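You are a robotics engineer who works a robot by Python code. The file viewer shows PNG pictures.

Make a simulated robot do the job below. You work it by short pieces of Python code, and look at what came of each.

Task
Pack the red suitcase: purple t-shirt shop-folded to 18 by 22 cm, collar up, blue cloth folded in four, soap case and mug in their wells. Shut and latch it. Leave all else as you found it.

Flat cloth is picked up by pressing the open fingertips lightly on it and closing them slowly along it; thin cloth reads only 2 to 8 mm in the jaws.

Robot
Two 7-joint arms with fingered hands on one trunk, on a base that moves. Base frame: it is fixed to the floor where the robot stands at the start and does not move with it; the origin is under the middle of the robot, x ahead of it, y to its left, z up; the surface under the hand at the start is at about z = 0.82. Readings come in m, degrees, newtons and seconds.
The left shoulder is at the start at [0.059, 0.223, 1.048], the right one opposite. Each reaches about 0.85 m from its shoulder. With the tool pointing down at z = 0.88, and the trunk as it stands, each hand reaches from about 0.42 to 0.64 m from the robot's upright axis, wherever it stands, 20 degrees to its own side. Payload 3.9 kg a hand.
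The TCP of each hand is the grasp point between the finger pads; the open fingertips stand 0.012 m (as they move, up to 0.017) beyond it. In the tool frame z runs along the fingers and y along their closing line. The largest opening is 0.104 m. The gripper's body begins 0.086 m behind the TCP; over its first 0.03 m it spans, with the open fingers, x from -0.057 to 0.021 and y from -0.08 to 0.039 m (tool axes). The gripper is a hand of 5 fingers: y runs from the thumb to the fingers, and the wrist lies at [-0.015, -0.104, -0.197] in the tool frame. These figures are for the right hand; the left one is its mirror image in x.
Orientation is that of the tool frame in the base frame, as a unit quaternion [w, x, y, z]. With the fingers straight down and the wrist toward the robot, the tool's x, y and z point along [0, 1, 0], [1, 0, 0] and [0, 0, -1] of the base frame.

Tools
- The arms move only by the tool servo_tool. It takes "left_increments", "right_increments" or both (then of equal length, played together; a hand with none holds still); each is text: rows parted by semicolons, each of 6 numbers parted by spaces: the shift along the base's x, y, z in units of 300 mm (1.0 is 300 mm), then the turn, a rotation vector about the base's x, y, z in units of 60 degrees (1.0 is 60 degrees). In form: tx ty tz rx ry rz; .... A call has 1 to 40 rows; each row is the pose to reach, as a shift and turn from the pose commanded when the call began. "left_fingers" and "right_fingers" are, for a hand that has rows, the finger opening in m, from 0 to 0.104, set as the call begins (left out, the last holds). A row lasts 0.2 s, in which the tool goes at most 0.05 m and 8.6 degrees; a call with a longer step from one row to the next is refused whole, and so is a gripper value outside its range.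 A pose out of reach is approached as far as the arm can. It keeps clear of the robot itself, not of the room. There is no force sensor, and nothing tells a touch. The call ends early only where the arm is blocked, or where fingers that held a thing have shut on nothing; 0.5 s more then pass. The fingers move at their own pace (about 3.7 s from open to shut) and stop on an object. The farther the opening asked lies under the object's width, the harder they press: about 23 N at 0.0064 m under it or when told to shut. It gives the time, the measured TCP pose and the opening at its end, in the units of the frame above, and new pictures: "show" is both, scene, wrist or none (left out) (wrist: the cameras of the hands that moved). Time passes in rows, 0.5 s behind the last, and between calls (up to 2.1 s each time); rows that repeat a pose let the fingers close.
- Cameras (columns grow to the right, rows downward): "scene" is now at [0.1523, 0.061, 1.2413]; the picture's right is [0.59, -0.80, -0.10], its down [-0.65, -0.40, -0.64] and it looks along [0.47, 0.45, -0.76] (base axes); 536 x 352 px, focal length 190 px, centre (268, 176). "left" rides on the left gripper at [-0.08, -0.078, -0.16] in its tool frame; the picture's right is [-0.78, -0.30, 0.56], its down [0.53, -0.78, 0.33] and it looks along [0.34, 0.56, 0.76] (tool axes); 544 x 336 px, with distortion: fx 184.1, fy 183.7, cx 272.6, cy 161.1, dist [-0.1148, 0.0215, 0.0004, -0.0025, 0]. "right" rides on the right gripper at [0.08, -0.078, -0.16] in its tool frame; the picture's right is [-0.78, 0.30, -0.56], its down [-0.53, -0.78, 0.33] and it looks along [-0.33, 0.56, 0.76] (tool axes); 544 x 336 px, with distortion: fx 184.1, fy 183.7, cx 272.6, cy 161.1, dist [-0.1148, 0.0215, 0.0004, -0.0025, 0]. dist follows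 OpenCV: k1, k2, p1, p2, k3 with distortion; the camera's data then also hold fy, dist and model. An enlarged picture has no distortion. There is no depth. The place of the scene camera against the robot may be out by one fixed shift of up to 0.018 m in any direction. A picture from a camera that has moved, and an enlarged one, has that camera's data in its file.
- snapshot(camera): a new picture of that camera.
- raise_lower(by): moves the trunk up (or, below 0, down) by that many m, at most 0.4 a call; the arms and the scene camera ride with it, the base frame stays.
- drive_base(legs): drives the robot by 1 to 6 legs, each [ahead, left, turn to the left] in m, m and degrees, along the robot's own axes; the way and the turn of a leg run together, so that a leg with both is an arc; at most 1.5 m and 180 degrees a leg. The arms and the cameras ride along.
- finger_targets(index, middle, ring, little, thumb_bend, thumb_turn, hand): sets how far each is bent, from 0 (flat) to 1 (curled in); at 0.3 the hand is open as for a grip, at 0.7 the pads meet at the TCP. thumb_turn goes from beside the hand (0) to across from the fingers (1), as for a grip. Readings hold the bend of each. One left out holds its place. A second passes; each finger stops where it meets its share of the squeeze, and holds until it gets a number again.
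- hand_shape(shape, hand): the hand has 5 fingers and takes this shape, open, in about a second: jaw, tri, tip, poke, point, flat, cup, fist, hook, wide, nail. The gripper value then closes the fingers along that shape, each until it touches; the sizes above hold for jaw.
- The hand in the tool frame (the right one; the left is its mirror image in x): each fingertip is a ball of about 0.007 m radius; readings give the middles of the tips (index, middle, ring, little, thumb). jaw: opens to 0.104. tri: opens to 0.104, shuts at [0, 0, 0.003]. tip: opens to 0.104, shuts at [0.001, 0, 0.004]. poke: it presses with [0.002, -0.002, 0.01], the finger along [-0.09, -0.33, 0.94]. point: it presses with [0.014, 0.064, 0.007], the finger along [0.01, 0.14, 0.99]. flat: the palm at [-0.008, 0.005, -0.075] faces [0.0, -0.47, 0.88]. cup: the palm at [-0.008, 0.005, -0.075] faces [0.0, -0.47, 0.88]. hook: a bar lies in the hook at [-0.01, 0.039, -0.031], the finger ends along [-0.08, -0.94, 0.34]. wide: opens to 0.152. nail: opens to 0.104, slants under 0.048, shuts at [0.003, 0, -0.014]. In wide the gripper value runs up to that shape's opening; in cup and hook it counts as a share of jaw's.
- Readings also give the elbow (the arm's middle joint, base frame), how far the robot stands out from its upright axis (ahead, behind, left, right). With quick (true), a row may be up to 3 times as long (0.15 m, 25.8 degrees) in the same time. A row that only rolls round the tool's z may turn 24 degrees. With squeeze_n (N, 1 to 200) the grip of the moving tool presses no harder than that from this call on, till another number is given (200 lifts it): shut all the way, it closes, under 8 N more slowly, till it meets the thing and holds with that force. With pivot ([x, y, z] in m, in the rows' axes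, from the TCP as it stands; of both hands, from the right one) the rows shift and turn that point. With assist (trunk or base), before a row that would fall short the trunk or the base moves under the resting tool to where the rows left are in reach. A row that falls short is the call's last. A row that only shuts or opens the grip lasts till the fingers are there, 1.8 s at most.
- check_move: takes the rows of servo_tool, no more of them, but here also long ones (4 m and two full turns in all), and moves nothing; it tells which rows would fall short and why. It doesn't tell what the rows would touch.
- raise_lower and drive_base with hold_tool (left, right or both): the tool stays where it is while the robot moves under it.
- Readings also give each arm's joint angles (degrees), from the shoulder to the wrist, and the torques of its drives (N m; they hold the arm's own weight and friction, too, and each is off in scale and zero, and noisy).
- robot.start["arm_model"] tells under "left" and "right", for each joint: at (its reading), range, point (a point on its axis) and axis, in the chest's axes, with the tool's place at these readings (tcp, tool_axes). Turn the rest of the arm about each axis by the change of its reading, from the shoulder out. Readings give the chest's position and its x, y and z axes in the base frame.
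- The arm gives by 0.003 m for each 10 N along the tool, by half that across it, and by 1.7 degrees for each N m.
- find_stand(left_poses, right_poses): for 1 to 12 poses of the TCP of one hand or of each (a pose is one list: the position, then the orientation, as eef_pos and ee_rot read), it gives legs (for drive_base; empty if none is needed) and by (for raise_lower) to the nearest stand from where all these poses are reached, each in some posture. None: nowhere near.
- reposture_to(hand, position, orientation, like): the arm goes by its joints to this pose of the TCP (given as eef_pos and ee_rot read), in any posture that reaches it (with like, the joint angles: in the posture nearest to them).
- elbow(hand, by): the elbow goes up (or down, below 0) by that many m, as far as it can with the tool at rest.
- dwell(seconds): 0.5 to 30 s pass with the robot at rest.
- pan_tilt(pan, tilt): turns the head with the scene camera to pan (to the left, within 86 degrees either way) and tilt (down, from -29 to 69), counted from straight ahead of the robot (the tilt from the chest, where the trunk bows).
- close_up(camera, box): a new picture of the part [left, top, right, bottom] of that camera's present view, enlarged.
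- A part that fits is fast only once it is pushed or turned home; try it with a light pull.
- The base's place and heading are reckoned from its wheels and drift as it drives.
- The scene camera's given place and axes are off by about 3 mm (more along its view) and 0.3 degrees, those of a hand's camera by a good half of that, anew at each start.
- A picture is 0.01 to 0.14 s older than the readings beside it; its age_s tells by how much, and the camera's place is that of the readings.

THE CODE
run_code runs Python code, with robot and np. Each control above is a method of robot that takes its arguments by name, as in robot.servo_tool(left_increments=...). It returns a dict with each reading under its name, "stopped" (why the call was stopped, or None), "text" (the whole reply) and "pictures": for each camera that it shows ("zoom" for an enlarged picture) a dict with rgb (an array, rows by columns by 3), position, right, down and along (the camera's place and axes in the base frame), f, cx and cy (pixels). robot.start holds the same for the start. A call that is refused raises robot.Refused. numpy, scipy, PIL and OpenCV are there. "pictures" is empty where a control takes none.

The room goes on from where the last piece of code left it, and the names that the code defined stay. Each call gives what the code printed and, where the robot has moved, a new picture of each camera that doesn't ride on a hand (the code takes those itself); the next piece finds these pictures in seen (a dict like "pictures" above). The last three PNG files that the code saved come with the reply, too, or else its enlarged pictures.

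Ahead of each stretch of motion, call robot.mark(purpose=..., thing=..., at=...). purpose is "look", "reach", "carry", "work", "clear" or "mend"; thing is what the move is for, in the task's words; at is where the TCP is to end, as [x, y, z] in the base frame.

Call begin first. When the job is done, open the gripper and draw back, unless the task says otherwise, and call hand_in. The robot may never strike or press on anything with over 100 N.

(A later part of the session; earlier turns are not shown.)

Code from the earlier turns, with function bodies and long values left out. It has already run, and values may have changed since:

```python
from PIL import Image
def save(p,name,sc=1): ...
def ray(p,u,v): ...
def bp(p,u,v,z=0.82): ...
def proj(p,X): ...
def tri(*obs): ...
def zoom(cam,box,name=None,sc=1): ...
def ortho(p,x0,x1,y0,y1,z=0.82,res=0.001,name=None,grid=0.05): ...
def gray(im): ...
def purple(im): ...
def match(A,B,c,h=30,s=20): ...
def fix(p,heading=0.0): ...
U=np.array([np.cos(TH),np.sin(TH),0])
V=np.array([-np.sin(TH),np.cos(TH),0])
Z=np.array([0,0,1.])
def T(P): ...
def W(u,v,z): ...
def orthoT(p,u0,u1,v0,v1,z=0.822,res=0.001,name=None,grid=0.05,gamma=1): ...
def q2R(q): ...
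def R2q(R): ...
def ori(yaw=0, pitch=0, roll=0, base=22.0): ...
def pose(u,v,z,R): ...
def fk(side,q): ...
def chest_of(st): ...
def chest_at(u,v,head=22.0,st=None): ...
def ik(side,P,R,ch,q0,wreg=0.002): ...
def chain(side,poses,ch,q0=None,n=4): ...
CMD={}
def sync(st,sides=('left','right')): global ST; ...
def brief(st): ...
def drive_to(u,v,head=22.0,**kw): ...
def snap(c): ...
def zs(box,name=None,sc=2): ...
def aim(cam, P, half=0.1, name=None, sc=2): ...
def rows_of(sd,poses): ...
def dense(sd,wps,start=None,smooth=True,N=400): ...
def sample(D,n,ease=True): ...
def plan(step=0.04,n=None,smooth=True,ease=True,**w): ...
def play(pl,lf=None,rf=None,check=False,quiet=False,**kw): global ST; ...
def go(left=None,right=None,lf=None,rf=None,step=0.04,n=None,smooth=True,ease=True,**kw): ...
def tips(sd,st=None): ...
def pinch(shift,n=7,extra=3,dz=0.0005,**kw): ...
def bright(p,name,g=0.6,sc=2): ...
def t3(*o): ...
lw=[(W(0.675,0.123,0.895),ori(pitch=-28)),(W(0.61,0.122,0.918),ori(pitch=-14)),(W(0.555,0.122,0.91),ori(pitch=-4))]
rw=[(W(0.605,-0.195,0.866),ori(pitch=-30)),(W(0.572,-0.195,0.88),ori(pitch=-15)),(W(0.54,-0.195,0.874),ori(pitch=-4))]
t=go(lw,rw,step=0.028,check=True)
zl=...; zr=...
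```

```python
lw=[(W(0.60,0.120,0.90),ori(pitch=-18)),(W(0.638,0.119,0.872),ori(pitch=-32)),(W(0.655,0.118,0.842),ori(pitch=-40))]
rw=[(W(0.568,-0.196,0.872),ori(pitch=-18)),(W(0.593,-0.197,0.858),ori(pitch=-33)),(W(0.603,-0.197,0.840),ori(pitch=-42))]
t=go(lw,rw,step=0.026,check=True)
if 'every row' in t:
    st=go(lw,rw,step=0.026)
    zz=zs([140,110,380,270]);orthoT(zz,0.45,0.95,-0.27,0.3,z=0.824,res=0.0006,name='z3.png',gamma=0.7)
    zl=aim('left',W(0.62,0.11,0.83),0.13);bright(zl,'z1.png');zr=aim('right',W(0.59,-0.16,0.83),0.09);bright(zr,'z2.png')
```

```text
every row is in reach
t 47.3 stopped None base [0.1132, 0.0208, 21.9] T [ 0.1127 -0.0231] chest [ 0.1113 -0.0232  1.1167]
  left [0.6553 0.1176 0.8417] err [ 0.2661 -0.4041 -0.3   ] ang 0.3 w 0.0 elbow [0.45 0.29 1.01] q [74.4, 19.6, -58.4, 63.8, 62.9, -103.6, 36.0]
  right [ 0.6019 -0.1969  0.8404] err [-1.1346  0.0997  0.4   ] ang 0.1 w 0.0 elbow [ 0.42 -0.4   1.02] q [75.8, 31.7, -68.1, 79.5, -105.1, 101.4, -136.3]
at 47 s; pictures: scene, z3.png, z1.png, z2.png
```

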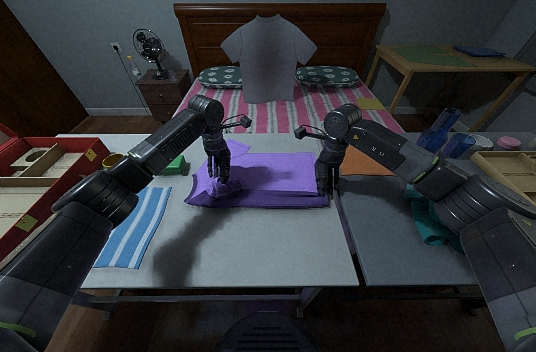

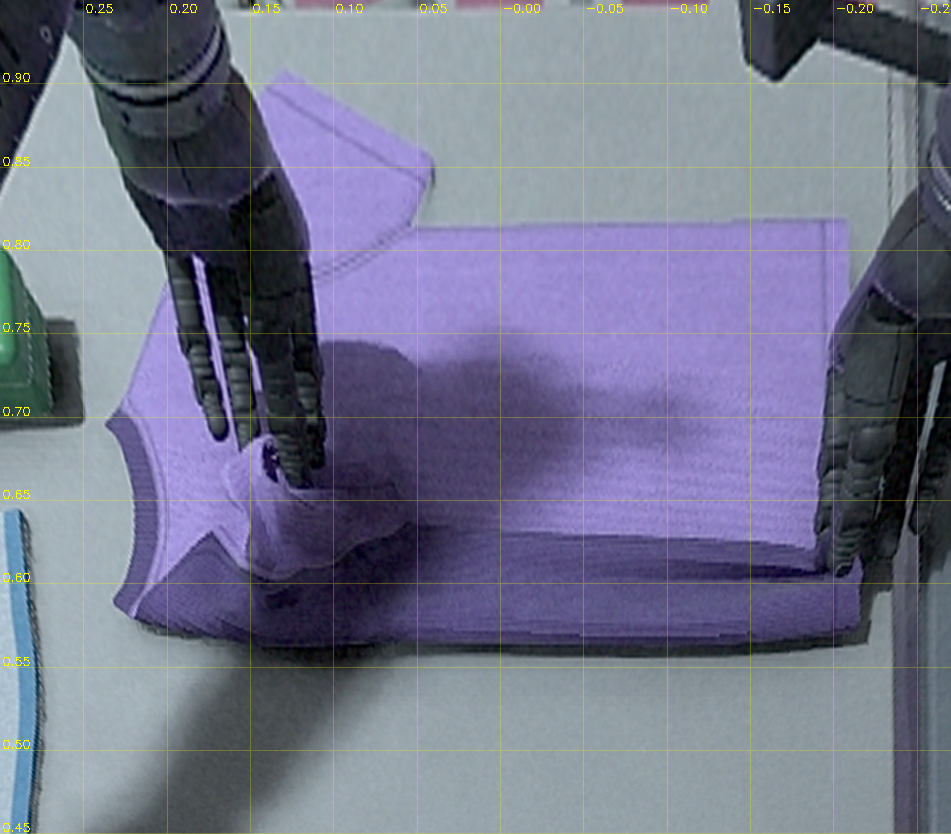

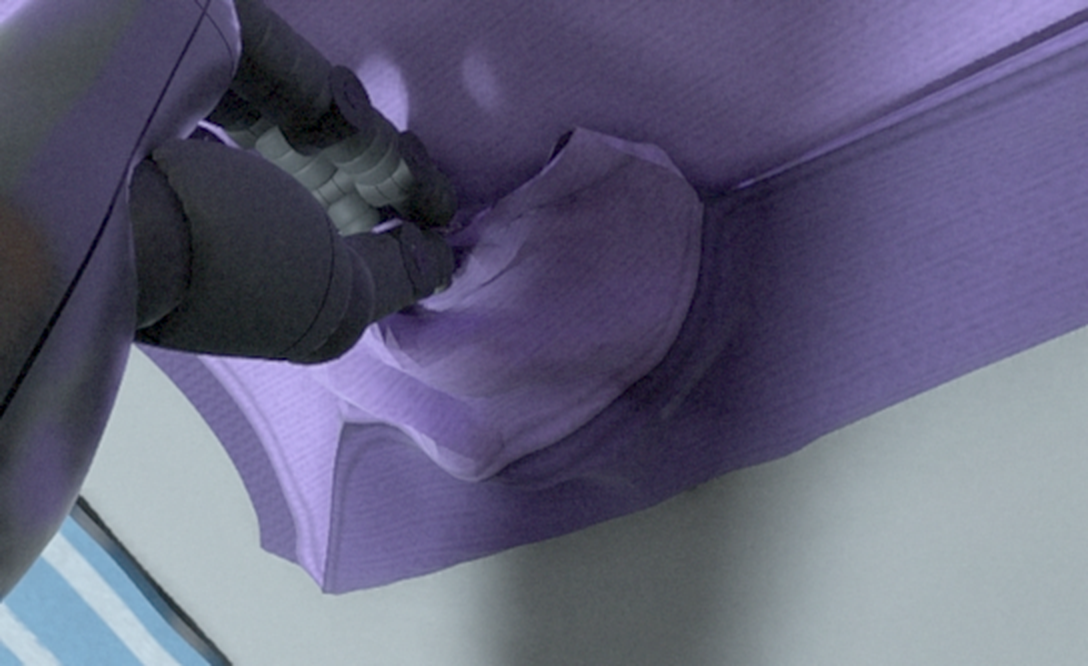

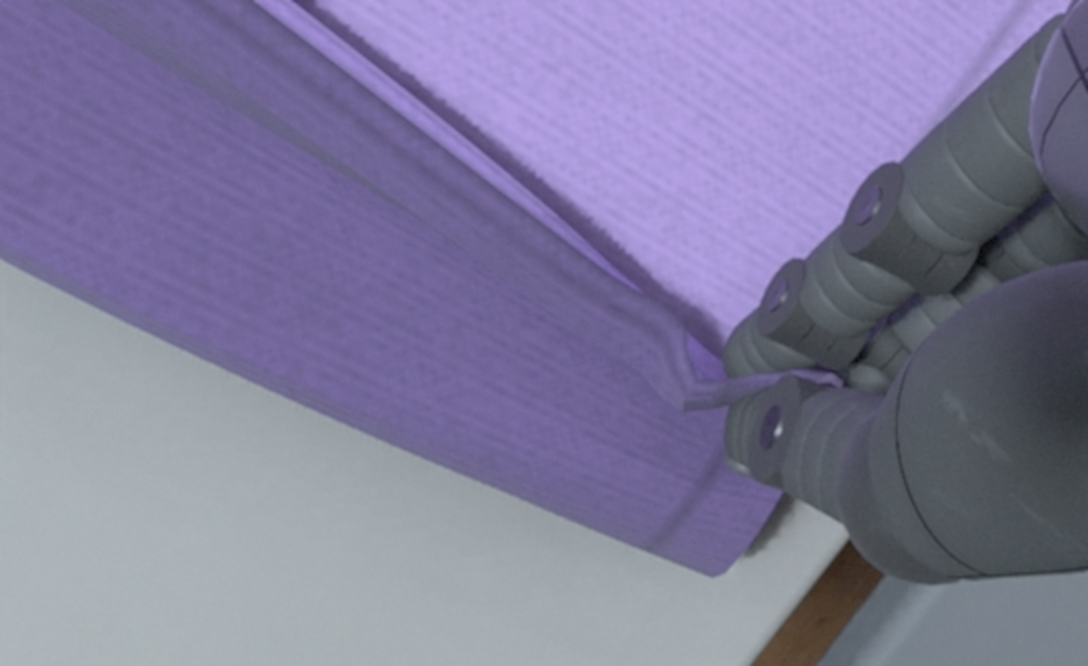

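```python
robot.mark(purpose='clear',thing='purple t-shirt, near side',at=list(map(float,W(0.80,0.125,0.89))))
lw=[(W(0.674,0.119,0.843),ori(pitch=-24)),(W(0.715,0.121,0.843),ori(pitch=0)),(W(0.75,0.123,0.858),ori(pitch=8)),(W(0.80,0.125,0.89),ori(pitch=0))]
rw=[(W(0.612,-0.197,0.843),ori(pitch=-26)),(W(0.645,-0.196,0.846),ori(pitch=-3)),(W(0.69,-0.192,0.862),ori(pitch=5)),(W(0.76,-0.185,0.89),ori(pitch=0))]
a=plan(n=4,left=lw[:1],right=rw[:1],ease=False)
pl={sd:a[sd]+sample(dense(sd,w[1:],start=w[0]),10) for sd,w in (('left',lw),('right',rw))}
t=play(pl,check=True)
if 'every row' in t:
    st=play(pl,lf=0.022,rf=0.022)
    zz=zs([140,110,380,270]);bright(zz,'z2.png',0.7);orthoT(zz,0.45,0.95,-0.27,0.3,z=0.824,res=0.0006,name='z3.png',gamma=0.7)
```

```text
every row is in reach
t 50.6 stopped None base [0.1132, 0.0209, 21.9] T [ 0.1128 -0.023 ] chest [ 0.1114 -0.023   1.1174]
  left [0.8004 0.1244 0.89  ] err [ 0.393  -0.5721  0.    ] ang 0.2 w 0.0218 elbow [0.45 0.3  1.03] q [77.1, 21.8, -59.7, 66.6, 42.5, -73.8, 37.8]
  right [ 0.7594 -0.1853  0.8901] err [-0.6051 -0.2646  0.1   ] ang 0.3 w 0.023 elbow [ 0.43 -0.4   1.04] q [78.6, 30.6, -67.5, 80.2, -132.9, 74.6, -134.0]
at 51 s; pictures: scene, z2.png, z3.png
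```

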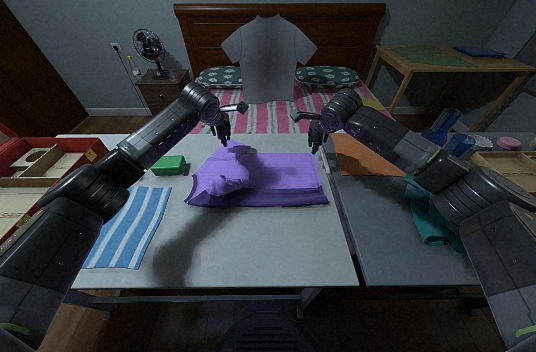

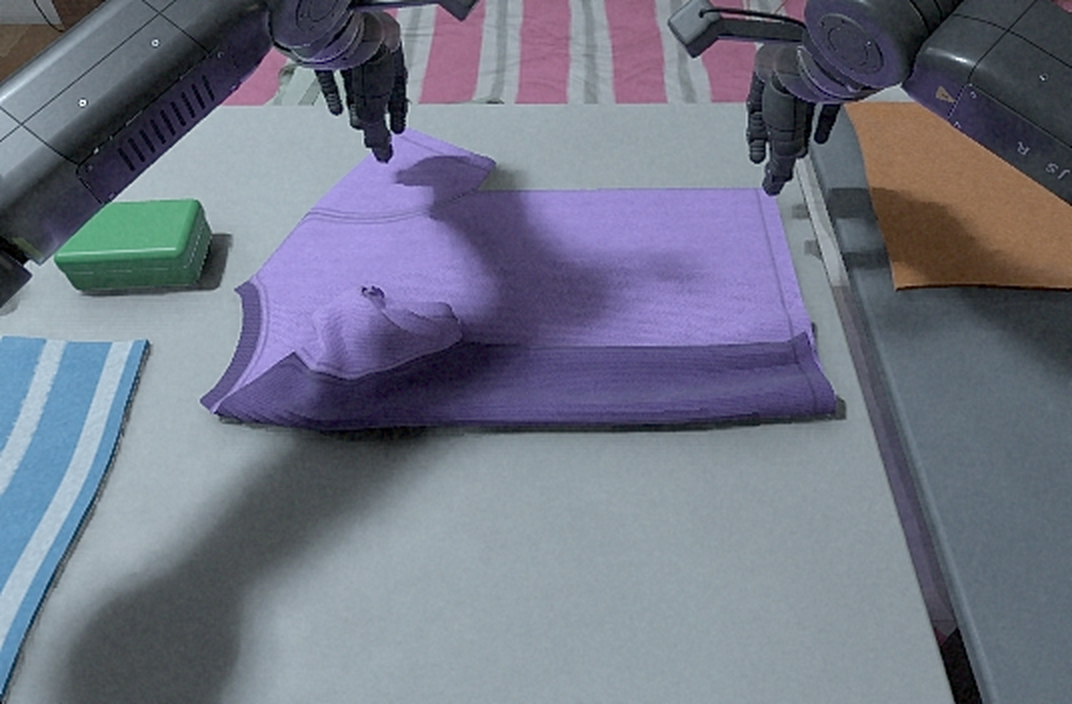

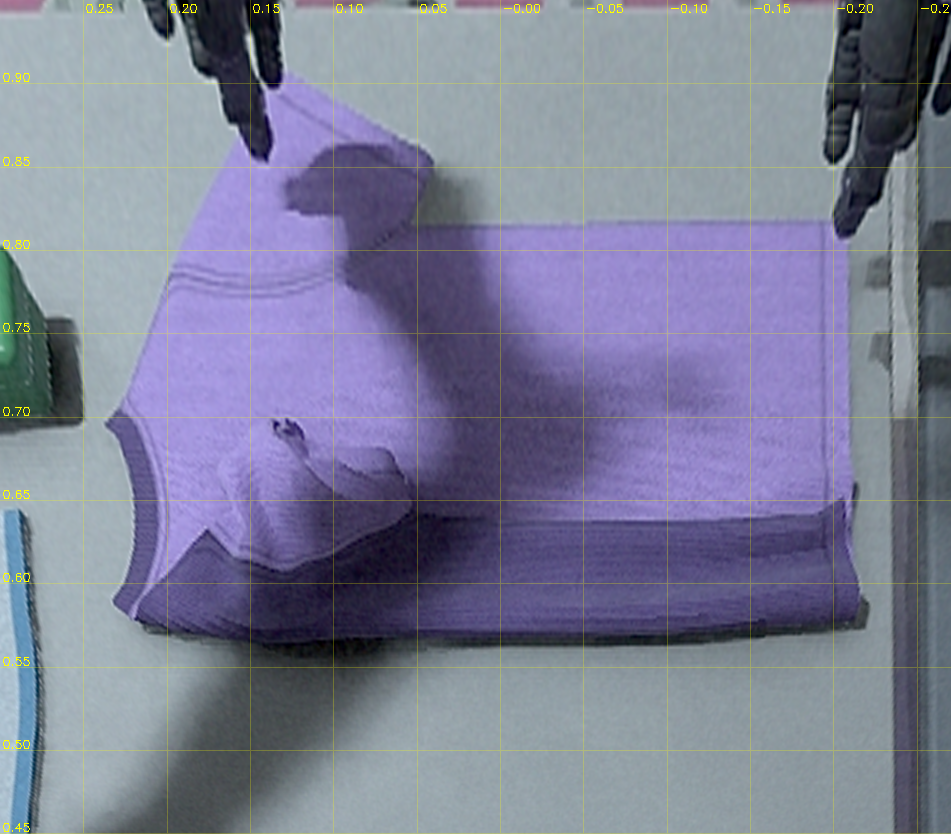

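```python
zl=aim('left',W(0.87,0.10,0.822),0.1);zr=aim('right',W(0.81,-0.17,0.822),0.1)
a=orthoT(zl,0.78,0.95,0.0,0.2,z=0.822,res=0.0004,grid=0.02,gamma=0.7);b=orthoT(zr,0.73,0.90,-0.26,-0.06,z=0.822,res=0.0004,grid=0.02,gamma=0.7)
Image.fromarray(np.hstack([a,b])).save('o.png')
lw=[(W(0.897,0.125,0.85),ori(pitch=0)),(W(0.897,0.125,0.828),ori(pitch=0))]
rw=[(W(0.81,-0.188,0.85),ori(pitch=-2)),(W(0.81,-0.188,0.828),ori(pitch=-2))]
t=go(lw,rw,step=0.026,check=True)
```

```text
Traceback (most recent call last):
  File "code38", line 4, in <module>
    Image.fromarray(np.hstack([a,b])).save('o.png')
                    ~~~~~~~~~^^^^^^^
ValueError: all the input array dimensions except for the concatenation axis must match exactly, but along dimension 0, the array at index 0 has size 425 and the array at index 1 has size 426
at 51 s; pictures: 154_zoom.png, 156_zoom.png
```

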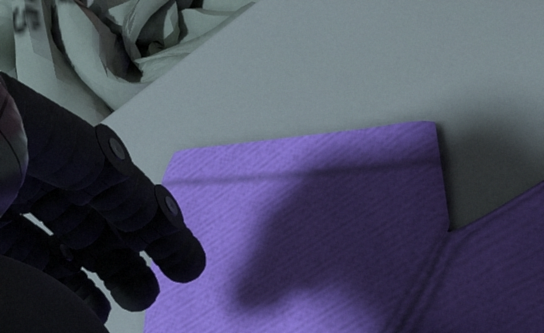

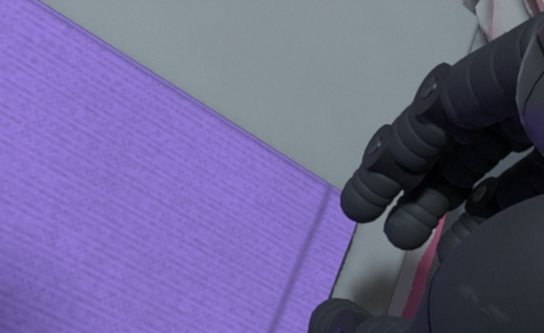

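```python
def hs(*ims,name='o.png'):
    h=min(i.shape[0] for i in ims);Image.fromarray(np.hstack([i[:h] for i in ims])).save(name)
def vs(*ims,name='o.png'):
    w=min(i.shape[1] for i in ims);Image.fromarray(np.vstack([i[:,:w] for i in ims])).save(name)
hs(a,b)
lw=[(W(0.897,0.125,0.85),ori(pitch=0)),(W(0.897,0.125,0.828),ori(pitch=0))]
rw=[(W(0.81,-0.188,0.85),ori(pitch=-2)),(W(0.81,-0.188,0.828),ori(pitch=-2))]
t=go(lw,rw,step=0.026,check=True)
```

```text
left hand would fall short: row 4, 5, 6 (row 4: the arm is stretched; short by 0.009 m and 0.0 degrees; the last pose is in reach with the trunk moved by -0.15 m; with assist the robot looks for a place from which the rows are in reach)
at 51 s; pictures: scene, o.png
```

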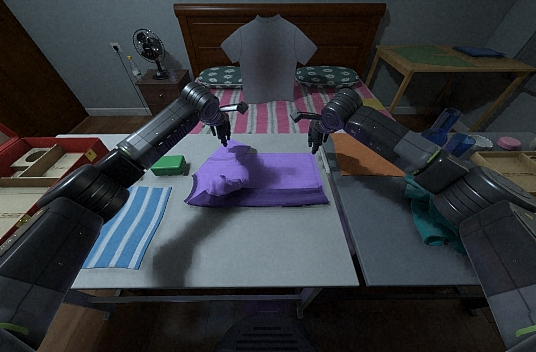

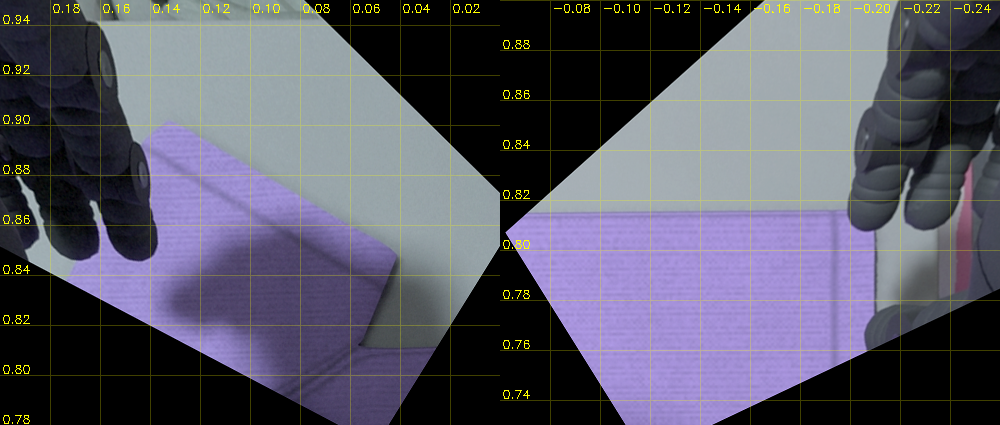

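```python
robot.mark(purpose='reach',thing='purple t-shirt, far sleeve and hem',at=list(map(float,W(0.888,0.129,0.832))))
st=robot.raise_lower(by=-0.05,hold_tool='both');sync(st);brief(st)
lw=[(W(0.875,0.129,0.865),ori(pitch=-1)),(W(0.888,0.129,0.845),ori(pitch=-2)),(W(0.888,0.129,0.8285),ori(pitch=-2))]
rw=[(W(0.798,-0.19,0.865),ori(pitch=-2)),(W(0.806,-0.19,0.845),ori(pitch=-2)),(W(0.806,-0.19,0.8285),ori(pitch=-2))]
t=go(lw,rw,step=0.018,check=True)
if 'every row' in t:
    st=go(lw,rw,step=0.018)
    print(tips('left'),tips('right'))
    zl=aim('left',W(0.888,0.129,0.825),0.05);bright(zl,'z1.png');zr=aim('right',W(0.806,-0.19,0.825),0.05);bright(zr,'z2.png')
```

```text
t 52.2 stopped None base [0.1132, 0.0209, 21.9] T [ 0.1128 -0.023 ] chest [ 0.1297 -0.0231  1.0649]
  left [0.8004 0.1253 0.8909] err [0. 0. 0.] ang 0.0 w 0.0218 elbow [0.47 0.32 0.99] q [84.3, 23.9, -57.5, 73.1, 44.5, -81.4, 39.0]
  right [ 0.7594 -0.1856  0.8909] err [0. 0. 0.] ang 0.0 w 0.023 elbow [ 0.45 -0.4   1.  ] q [85.6, 32.0, -63.6, 85.7, -130.7, 82.4, -133.8]
every row is in reach
t 54.0 stopped None base [0.1132, 0.0209, 21.9] T [ 0.1128 -0.023 ] chest [ 0.1281 -0.0232  1.0653]
  left [0.8898 0.1279 0.8325] err [ 1.7993 -1.1124  4.    ] ang 0.7 w 0.0221 elbow [0.49 0.21 1.02] q [90.4, 4.2, -55.8, 22.9, 46.2, -60.0, 17.0]
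  right [ 0.8063 -0.1892  0.8322] err [0.3252 0.766  3.7   ] ang 0.5 w 0.0234 elbow [ 0.46 -0.37  0.99] q [83.4, 26.0, -66.1, 68.9, -131.3, 72.0, -140.4]
[[0.9069 0.1221 0.8285]
 [0.907  0.139  0.8286]
 [0.9084 0.1546 0.832 ]
 [0.9111 0.1712 0.8443]
 [0.8708 0.1277 0.8299]] [[ 0.8238 -0.1829  0.8282]
 [ 0.8246 -0.2004  0.8286]
 [ 0.8246 -0.2166  0.8305]
 [ 0.828  -0.232   0.8427]
 [ 0.7871 -0.1896  0.8293]]
at 54 s; pictures: scene, z1.png, z2.png
```

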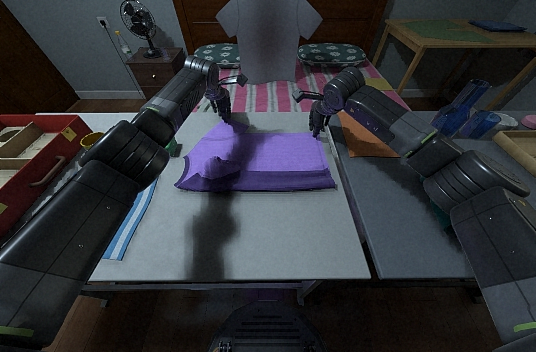

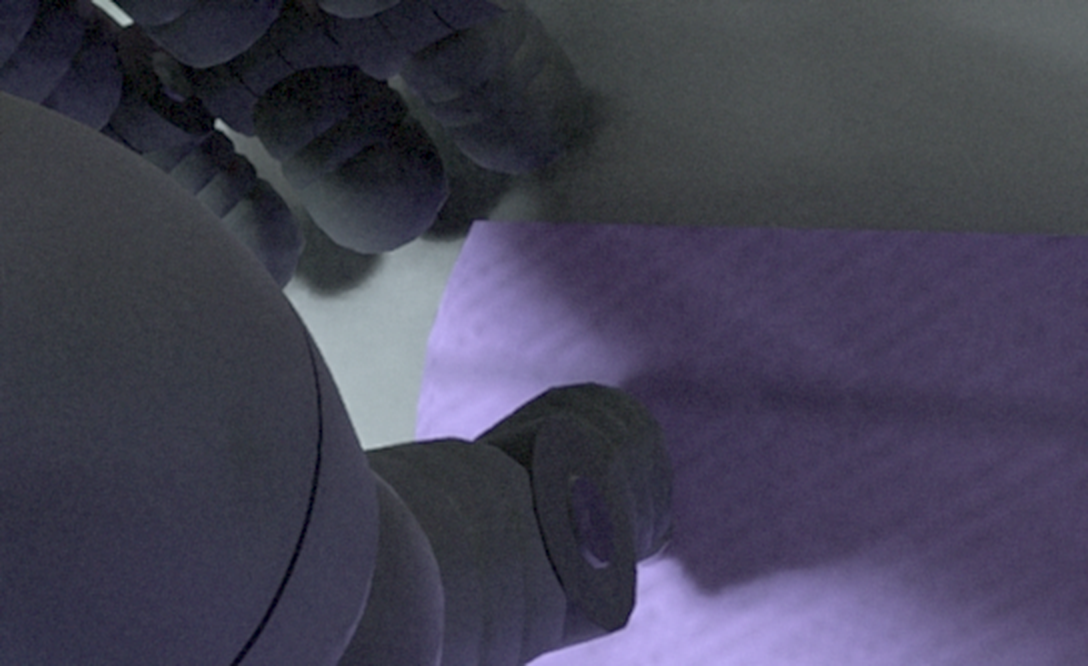

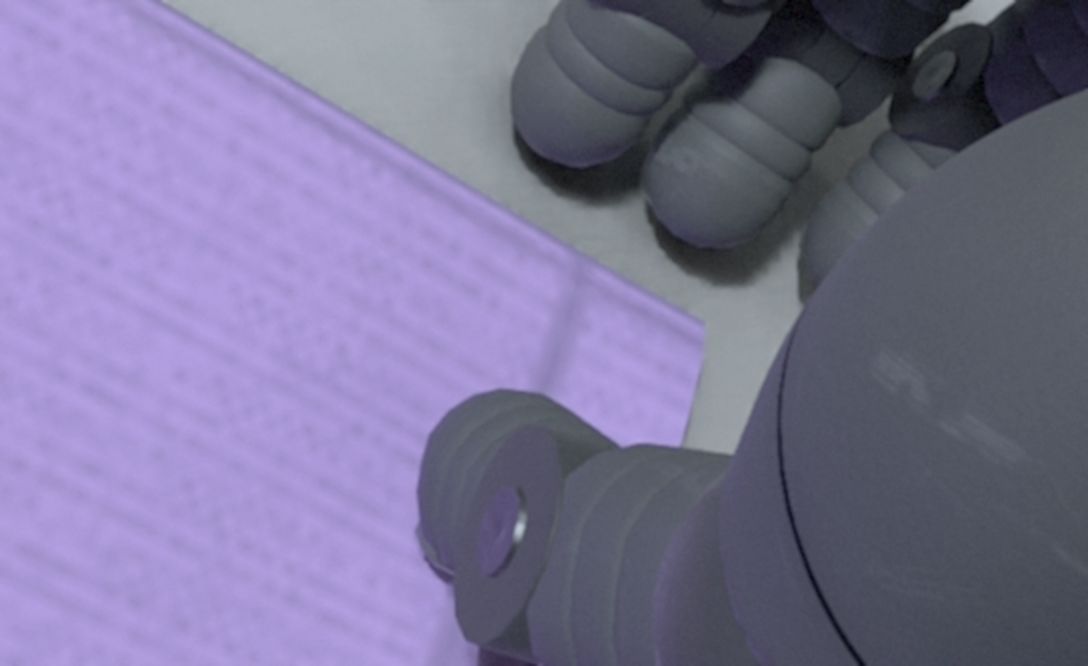

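```python
st=pinch({'left':-U*0.013,'right':-U*0.013},n=5,extra=3,dz=0)
print(tips('left'),tips('right'))
zl=aim('left',W(0.875,0.129,0.825),0.05);bright(zl,'z1.png');zr=aim('right',W(0.795,-0.19,0.825),0.05);bright(zr,'z2.png')
```

```text
t 56.1 stopped None base [0.1132, 0.0209, 21.9] T [ 0.1128 -0.023 ] chest [ 0.1285 -0.0229  1.0649]
  left [0.8763 0.1279 0.8318] err [ 1.3365 -1.0657  3.3   ] ang 0.4 w 0.0 elbow [0.49 0.24 1.  ] q [87.2, 9.1, -56.5, 35.4, 44.6, -64.5, 22.6]
  right [ 0.794  -0.1877  0.8323] err [1.0002 2.2943 3.8   ] ang 0.6 w 0.0 elbow [ 0.45 -0.38  0.98] q [82.7, 27.8, -66.2, 73.3, -131.6, 73.3, -138.2]
[[0.8773 0.1208 0.828 ]
 [0.876  0.1401 0.8273]
 [0.8764 0.1549 0.8319]
 [0.8788 0.1714 0.8435]
 [0.8765 0.13   0.8309]] [[ 0.7932 -0.1803  0.8294]
 [ 0.7965 -0.2004  0.8286]
 [ 0.7941 -0.215   0.8321]
 [ 0.7966 -0.2302  0.8436]
 [ 0.7944 -0.1903  0.8306]]
at 56 s; pictures: scene, z1.png, z2.png
```

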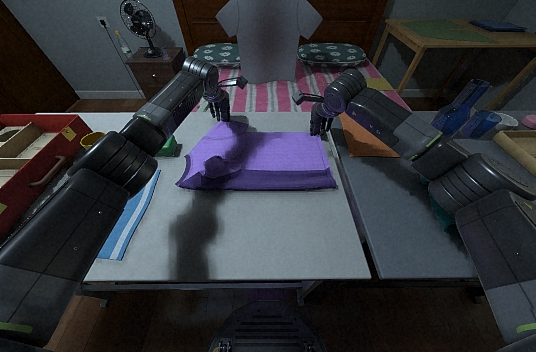

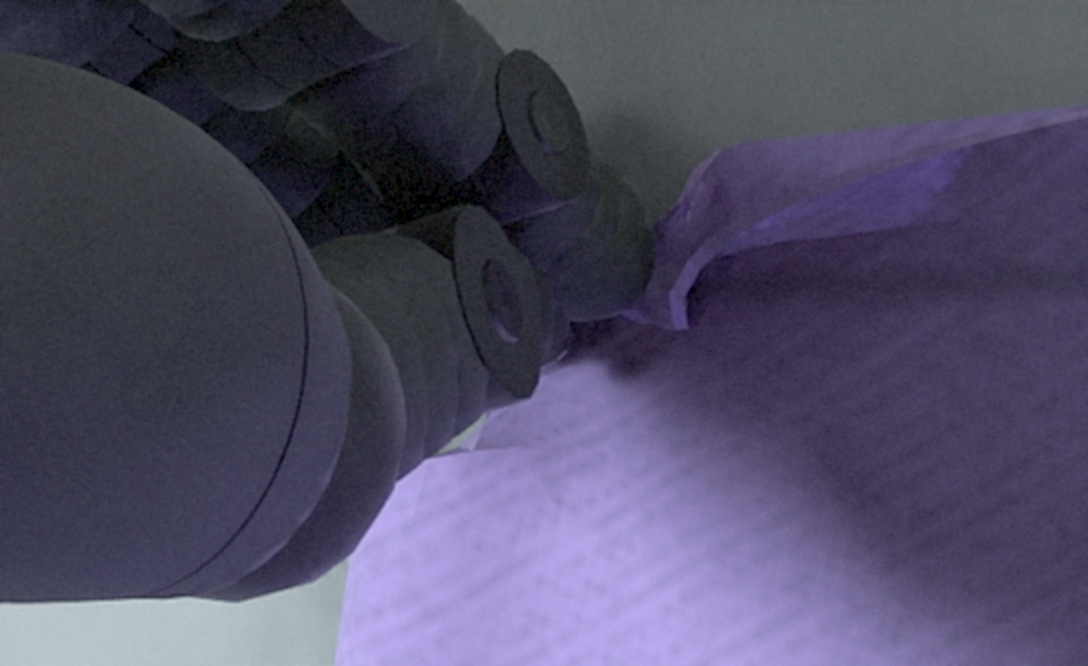

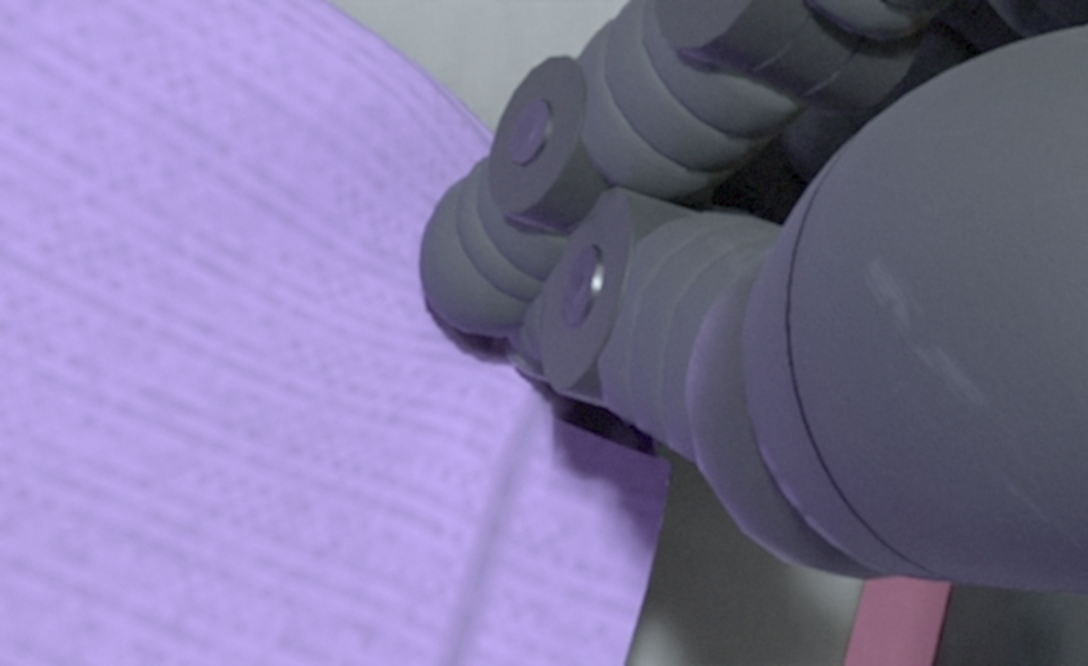

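```python
robot.mark(purpose='work',thing='purple t-shirt, fold the far side in',at=list(map(float,W(0.61,0.129,0.86))))
st=go([(W(0.87,0.129,0.845),ori(pitch=0)),(W(0.858,0.129,0.868),ori(pitch=2))],[(W(0.791,-0.19,0.841),ori(pitch=0)),(W(0.786,-0.19,0.852),ori(pitch=2))],n=5)
zl=aim('left',W(0.86,0.129,0.845),0.07);bright(zl,'z1.png');zr=aim('right',W(0.79,-0.19,0.835),0.06);bright(zr,'z2.png')
zz=zs([170,90,350,210]);bright(zz,'z3.png',0.7)
```

```text
t 57.8 stopped None base [0.1132, 0.0208, 21.9] T [ 0.1127 -0.0231] chest [ 0.1307 -0.0232  1.064 ]
  left [0.8584 0.1289 0.8671] err [ 0.4016 -0.0751 -0.9   ] ang 0.4 w 0.0 elbow [0.48 0.28 1.  ] q [86.4, 16.9, -58.8, 54.0, 43.5, -70.3, 31.3]
  right [ 0.7864 -0.1897  0.8512] err [ 0.3983  0.2965 -0.8   ] ang 0.3 w 0.0 elbow [ 0.45 -0.4   0.99] q [83.0, 30.9, -65.9, 80.4, -134.0, 74.3, -134.4]
at 59 s; pictures: scene, z1.png, z2.png, z3.png
```

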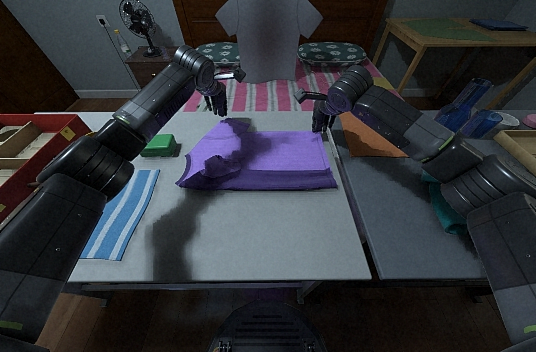

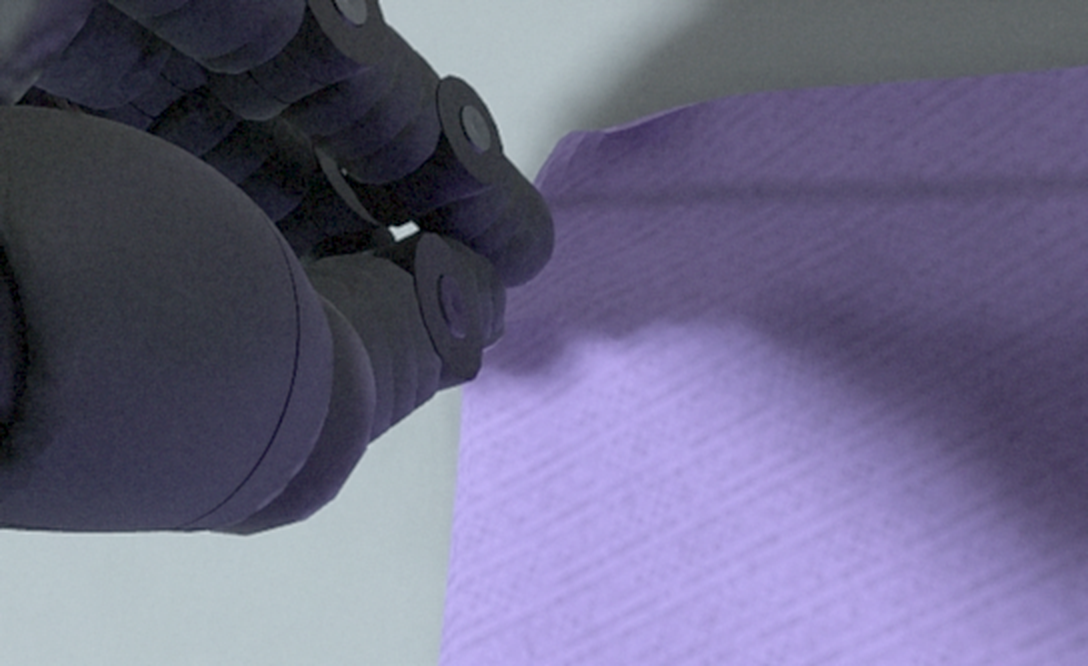

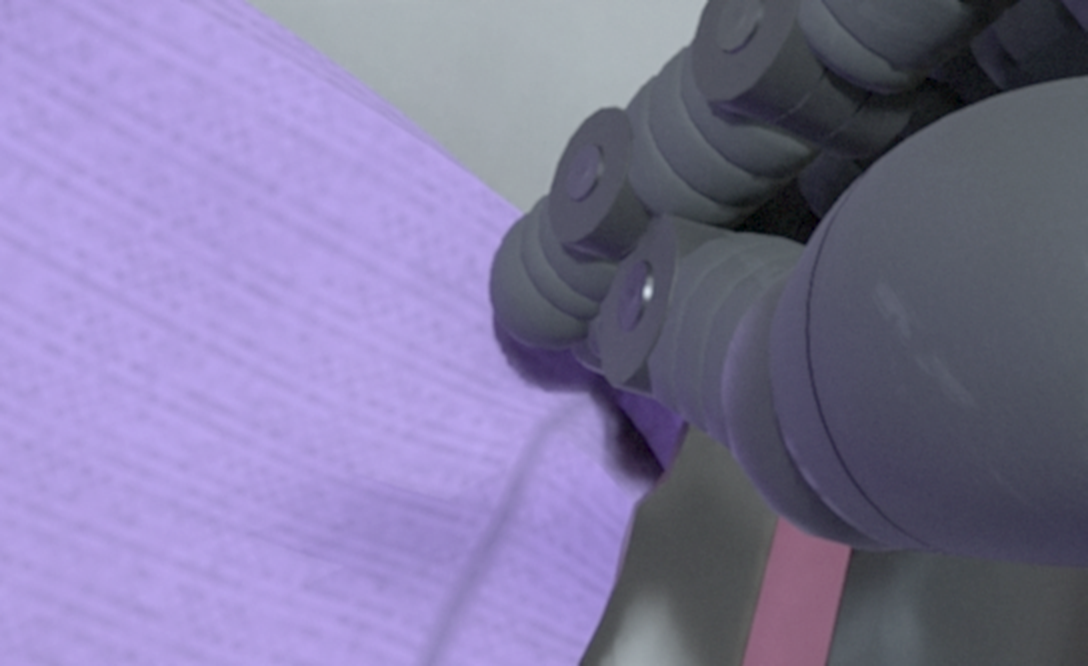

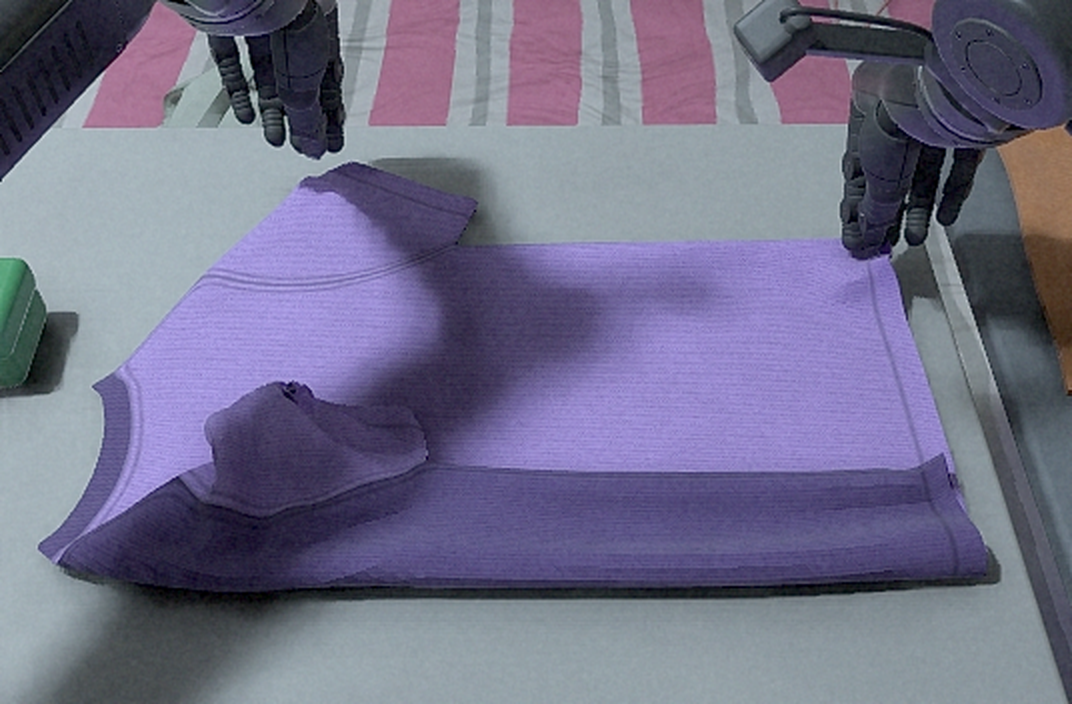

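```python
zs_=aim('scene',W(0.86,0.11,0.825),0.09);bright(zs_,'z1.png')
zl2=aim('left',W(0.86,0.10,0.825),0.1)
hs(orthoT(zs_,0.76,0.93,0.0,0.22,z=0.824,res=0.0004,grid=0.02,gamma=0.7),orthoT(zl2,0.76,0.93,0.0,0.22,z=0.824,res=0.0004,grid=0.02,gamma=0.7))
```

```text
at 59 s; pictures: z1.png, o.png
```

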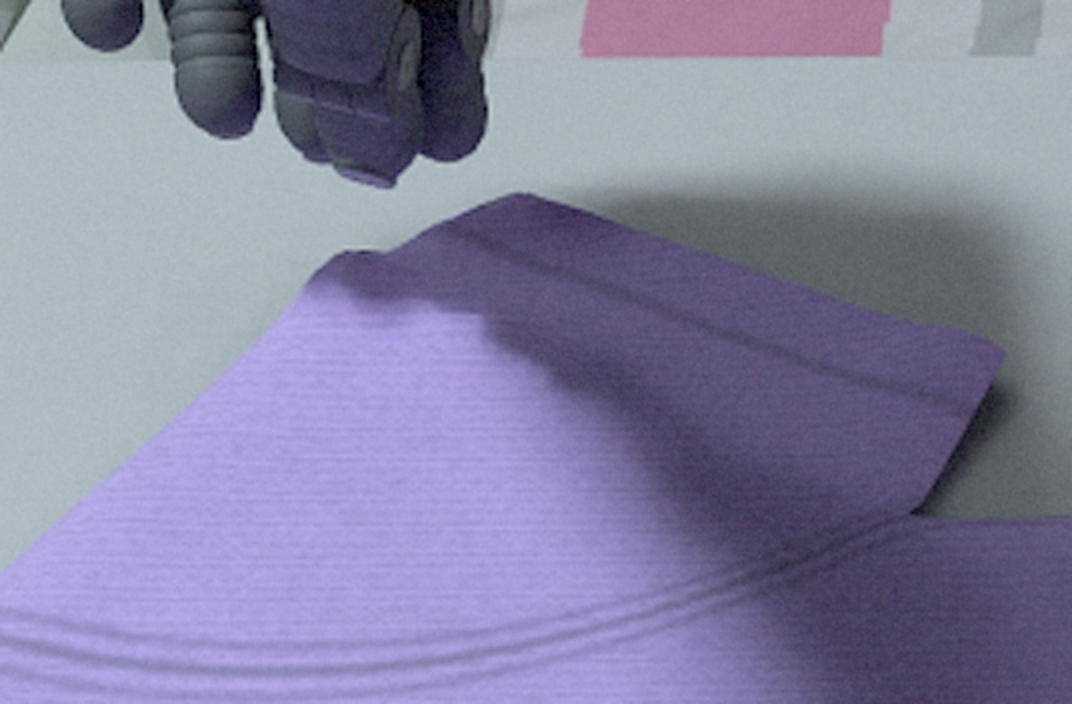

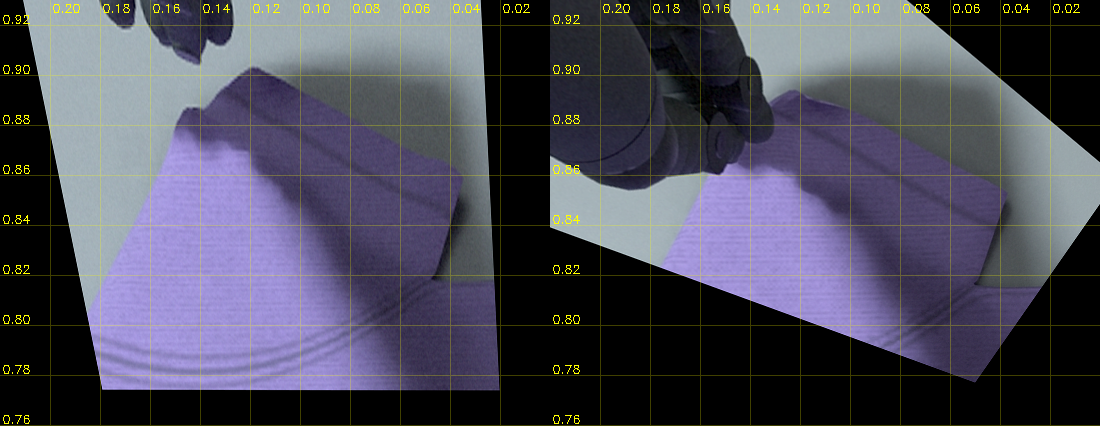

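```python
robot.mark(purpose='mend',thing='purple t-shirt, far sleeve missed',at=list(map(float,W(0.865,0.121,0.832))))
P,Q=CMD['left']
pl={'left':[(P+(W(0.865,0.121,0.858)-P)*(i+1)/4,ori(pitch=0)) for i in range(4)]}
pl['left']+=sample(dense('left',[(W(0.865,0.121,0.829),ori(pitch=-1))],start=pl['left'][-1]),4)
st=play(pl,lf=0.032)
zl=aim('left',W(0.865,0.121,0.825),0.05);bright(zl,'z1.png')
st=pinch({'left':-U*0.015},n=6,extra=3,dz=0.0005)
print(tips('left'))
zl=aim('left',W(0.85,0.121,0.825),0.06);bright(zl,'z2.png')
```

```text
t 60.8 stopped None base [0.1132, 0.0209, 21.9] T [ 0.1128 -0.023 ] chest [ 0.1296 -0.0233  1.0642]
  left [0.8658 0.1197 0.8319] err [ 0.7789 -1.3112  2.9   ] ang 0.5 w 0.0323 elbow [0.48 0.25 0.99] q [85.4, 12.5, -58.6, 44.8, 43.9, -66.5, 28.1]
  right [ 0.7861 -0.1897  0.8508] err [ 0.0827  0.3162 -1.2   ] ang 0.4 w 0.0 elbow [ 0.45 -0.4   0.99] q [82.9, 30.8, -65.9, 80.2, -133.9, 74.2, -134.5]
t 63.7 stopped None base [0.1132, 0.0208, 21.8] T [ 0.1127 -0.0231] chest [ 0.1297 -0.0236  1.0641]
  left [0.851  0.1182 0.8326] err [ 1.048  -2.8014  3.1   ] ang 0.4 w 0.0048 elbow [0.48 0.27 0.98] q [83.7, 15.4, -58.6, 52.3, 42.9, -69.4, 31.6]
  right [ 0.7861 -0.19    0.8509] err [ 0.063   0.0006 -1.1   ] ang 0.4 w 0.0 elbow [ 0.45 -0.4   0.99] q [82.9, 30.8, -65.9, 80.2, -133.9, 74.2, -134.5]
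[[0.8607 0.1128 0.8284]
 [0.8582 0.1297 0.8294]
 [0.8557 0.1453 0.8327]
 [0.8578 0.161  0.8449]
 [0.8486 0.1169 0.8331]]
at 64 s; pictures: scene, z1.png, z2.png
```

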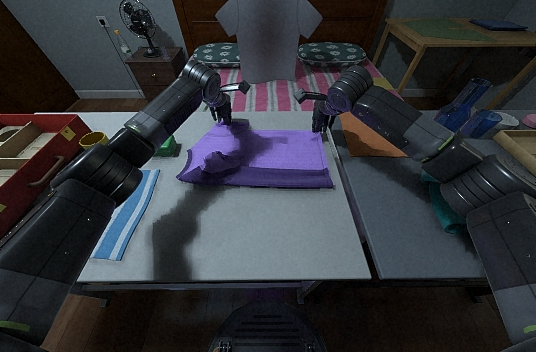

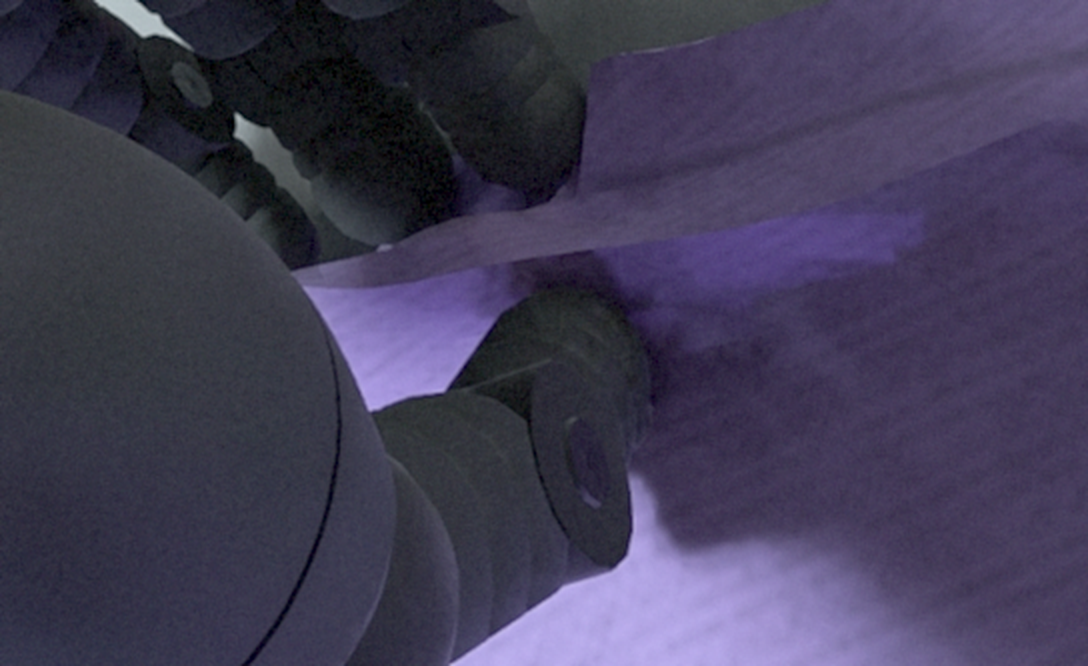

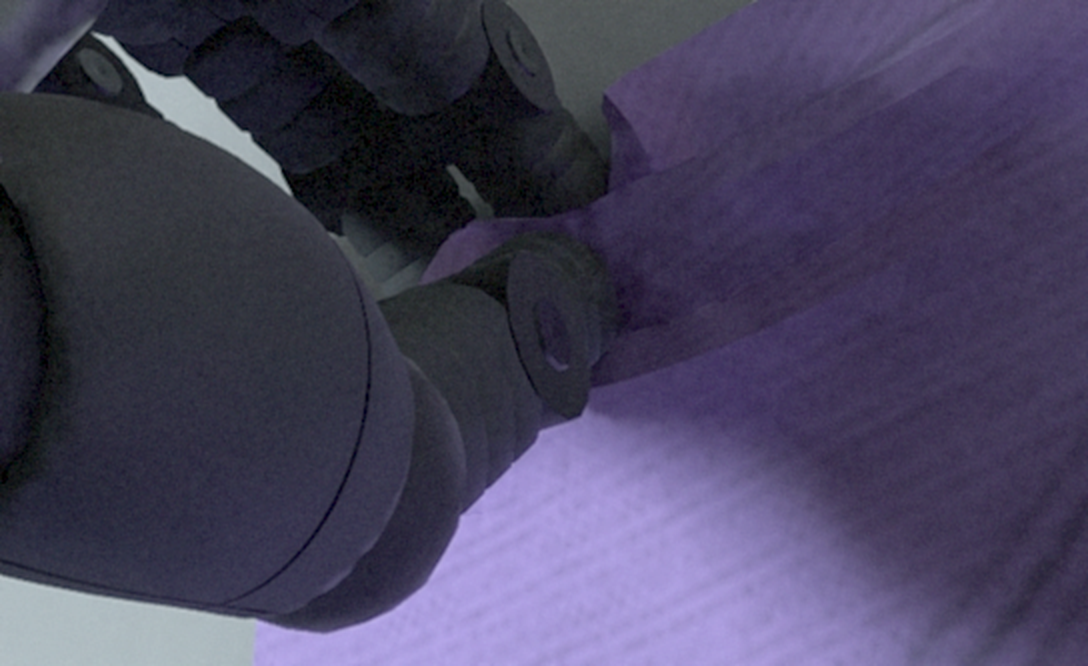

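```python
robot.mark(purpose='work',thing='purple t-shirt, fold the far side in',at=list(map(float,W(0.63,0.12,0.86))))
st=go([(W(0.843,0.121,0.855),ori(pitch=3)),(W(0.805,0.121,0.895),ori(pitch=8))],[(W(0.778,-0.19,0.861),ori(pitch=4)),(W(0.765,-0.19,0.868),ori(pitch=8))],n=6)
zl=aim('left',W(0.80,0.12,0.86),0.1);bright(zl,'z1.png');zr=aim('right',W(0.77,-0.17,0.845),0.08);bright(zr,'z2.png')
zz=zs([160,85,360,215]);orthoT(zz,0.5,0.95,-0.27,0.3,z=0.824,res=0.0006,name='z3.png',gamma=0.7)
```

```text
t 65.4 stopped None base [0.1132, 0.0209, 21.9] T [ 0.1128 -0.023 ] chest [ 0.13   -0.0232  1.0646]
  left [0.805  0.1205 0.8932] err [-0.0338 -0.4691 -1.8   ] ang 0.1 w 0.0006 elbow [0.46 0.33 0.98] q [81.9, 26.3, -58.5, 80.0, 38.2, -77.0, 44.1]
  right [ 0.7654 -0.1899  0.8673] err [ 0.4141  0.1464 -0.7   ] ang 0.4 w 0.0 elbow [ 0.43 -0.42  0.98] q [81.3, 35.7, -65.8, 91.9, -139.2, 74.5, -127.9]
at 66 s; pictures: scene, z1.png, z2.png, z3.png
```

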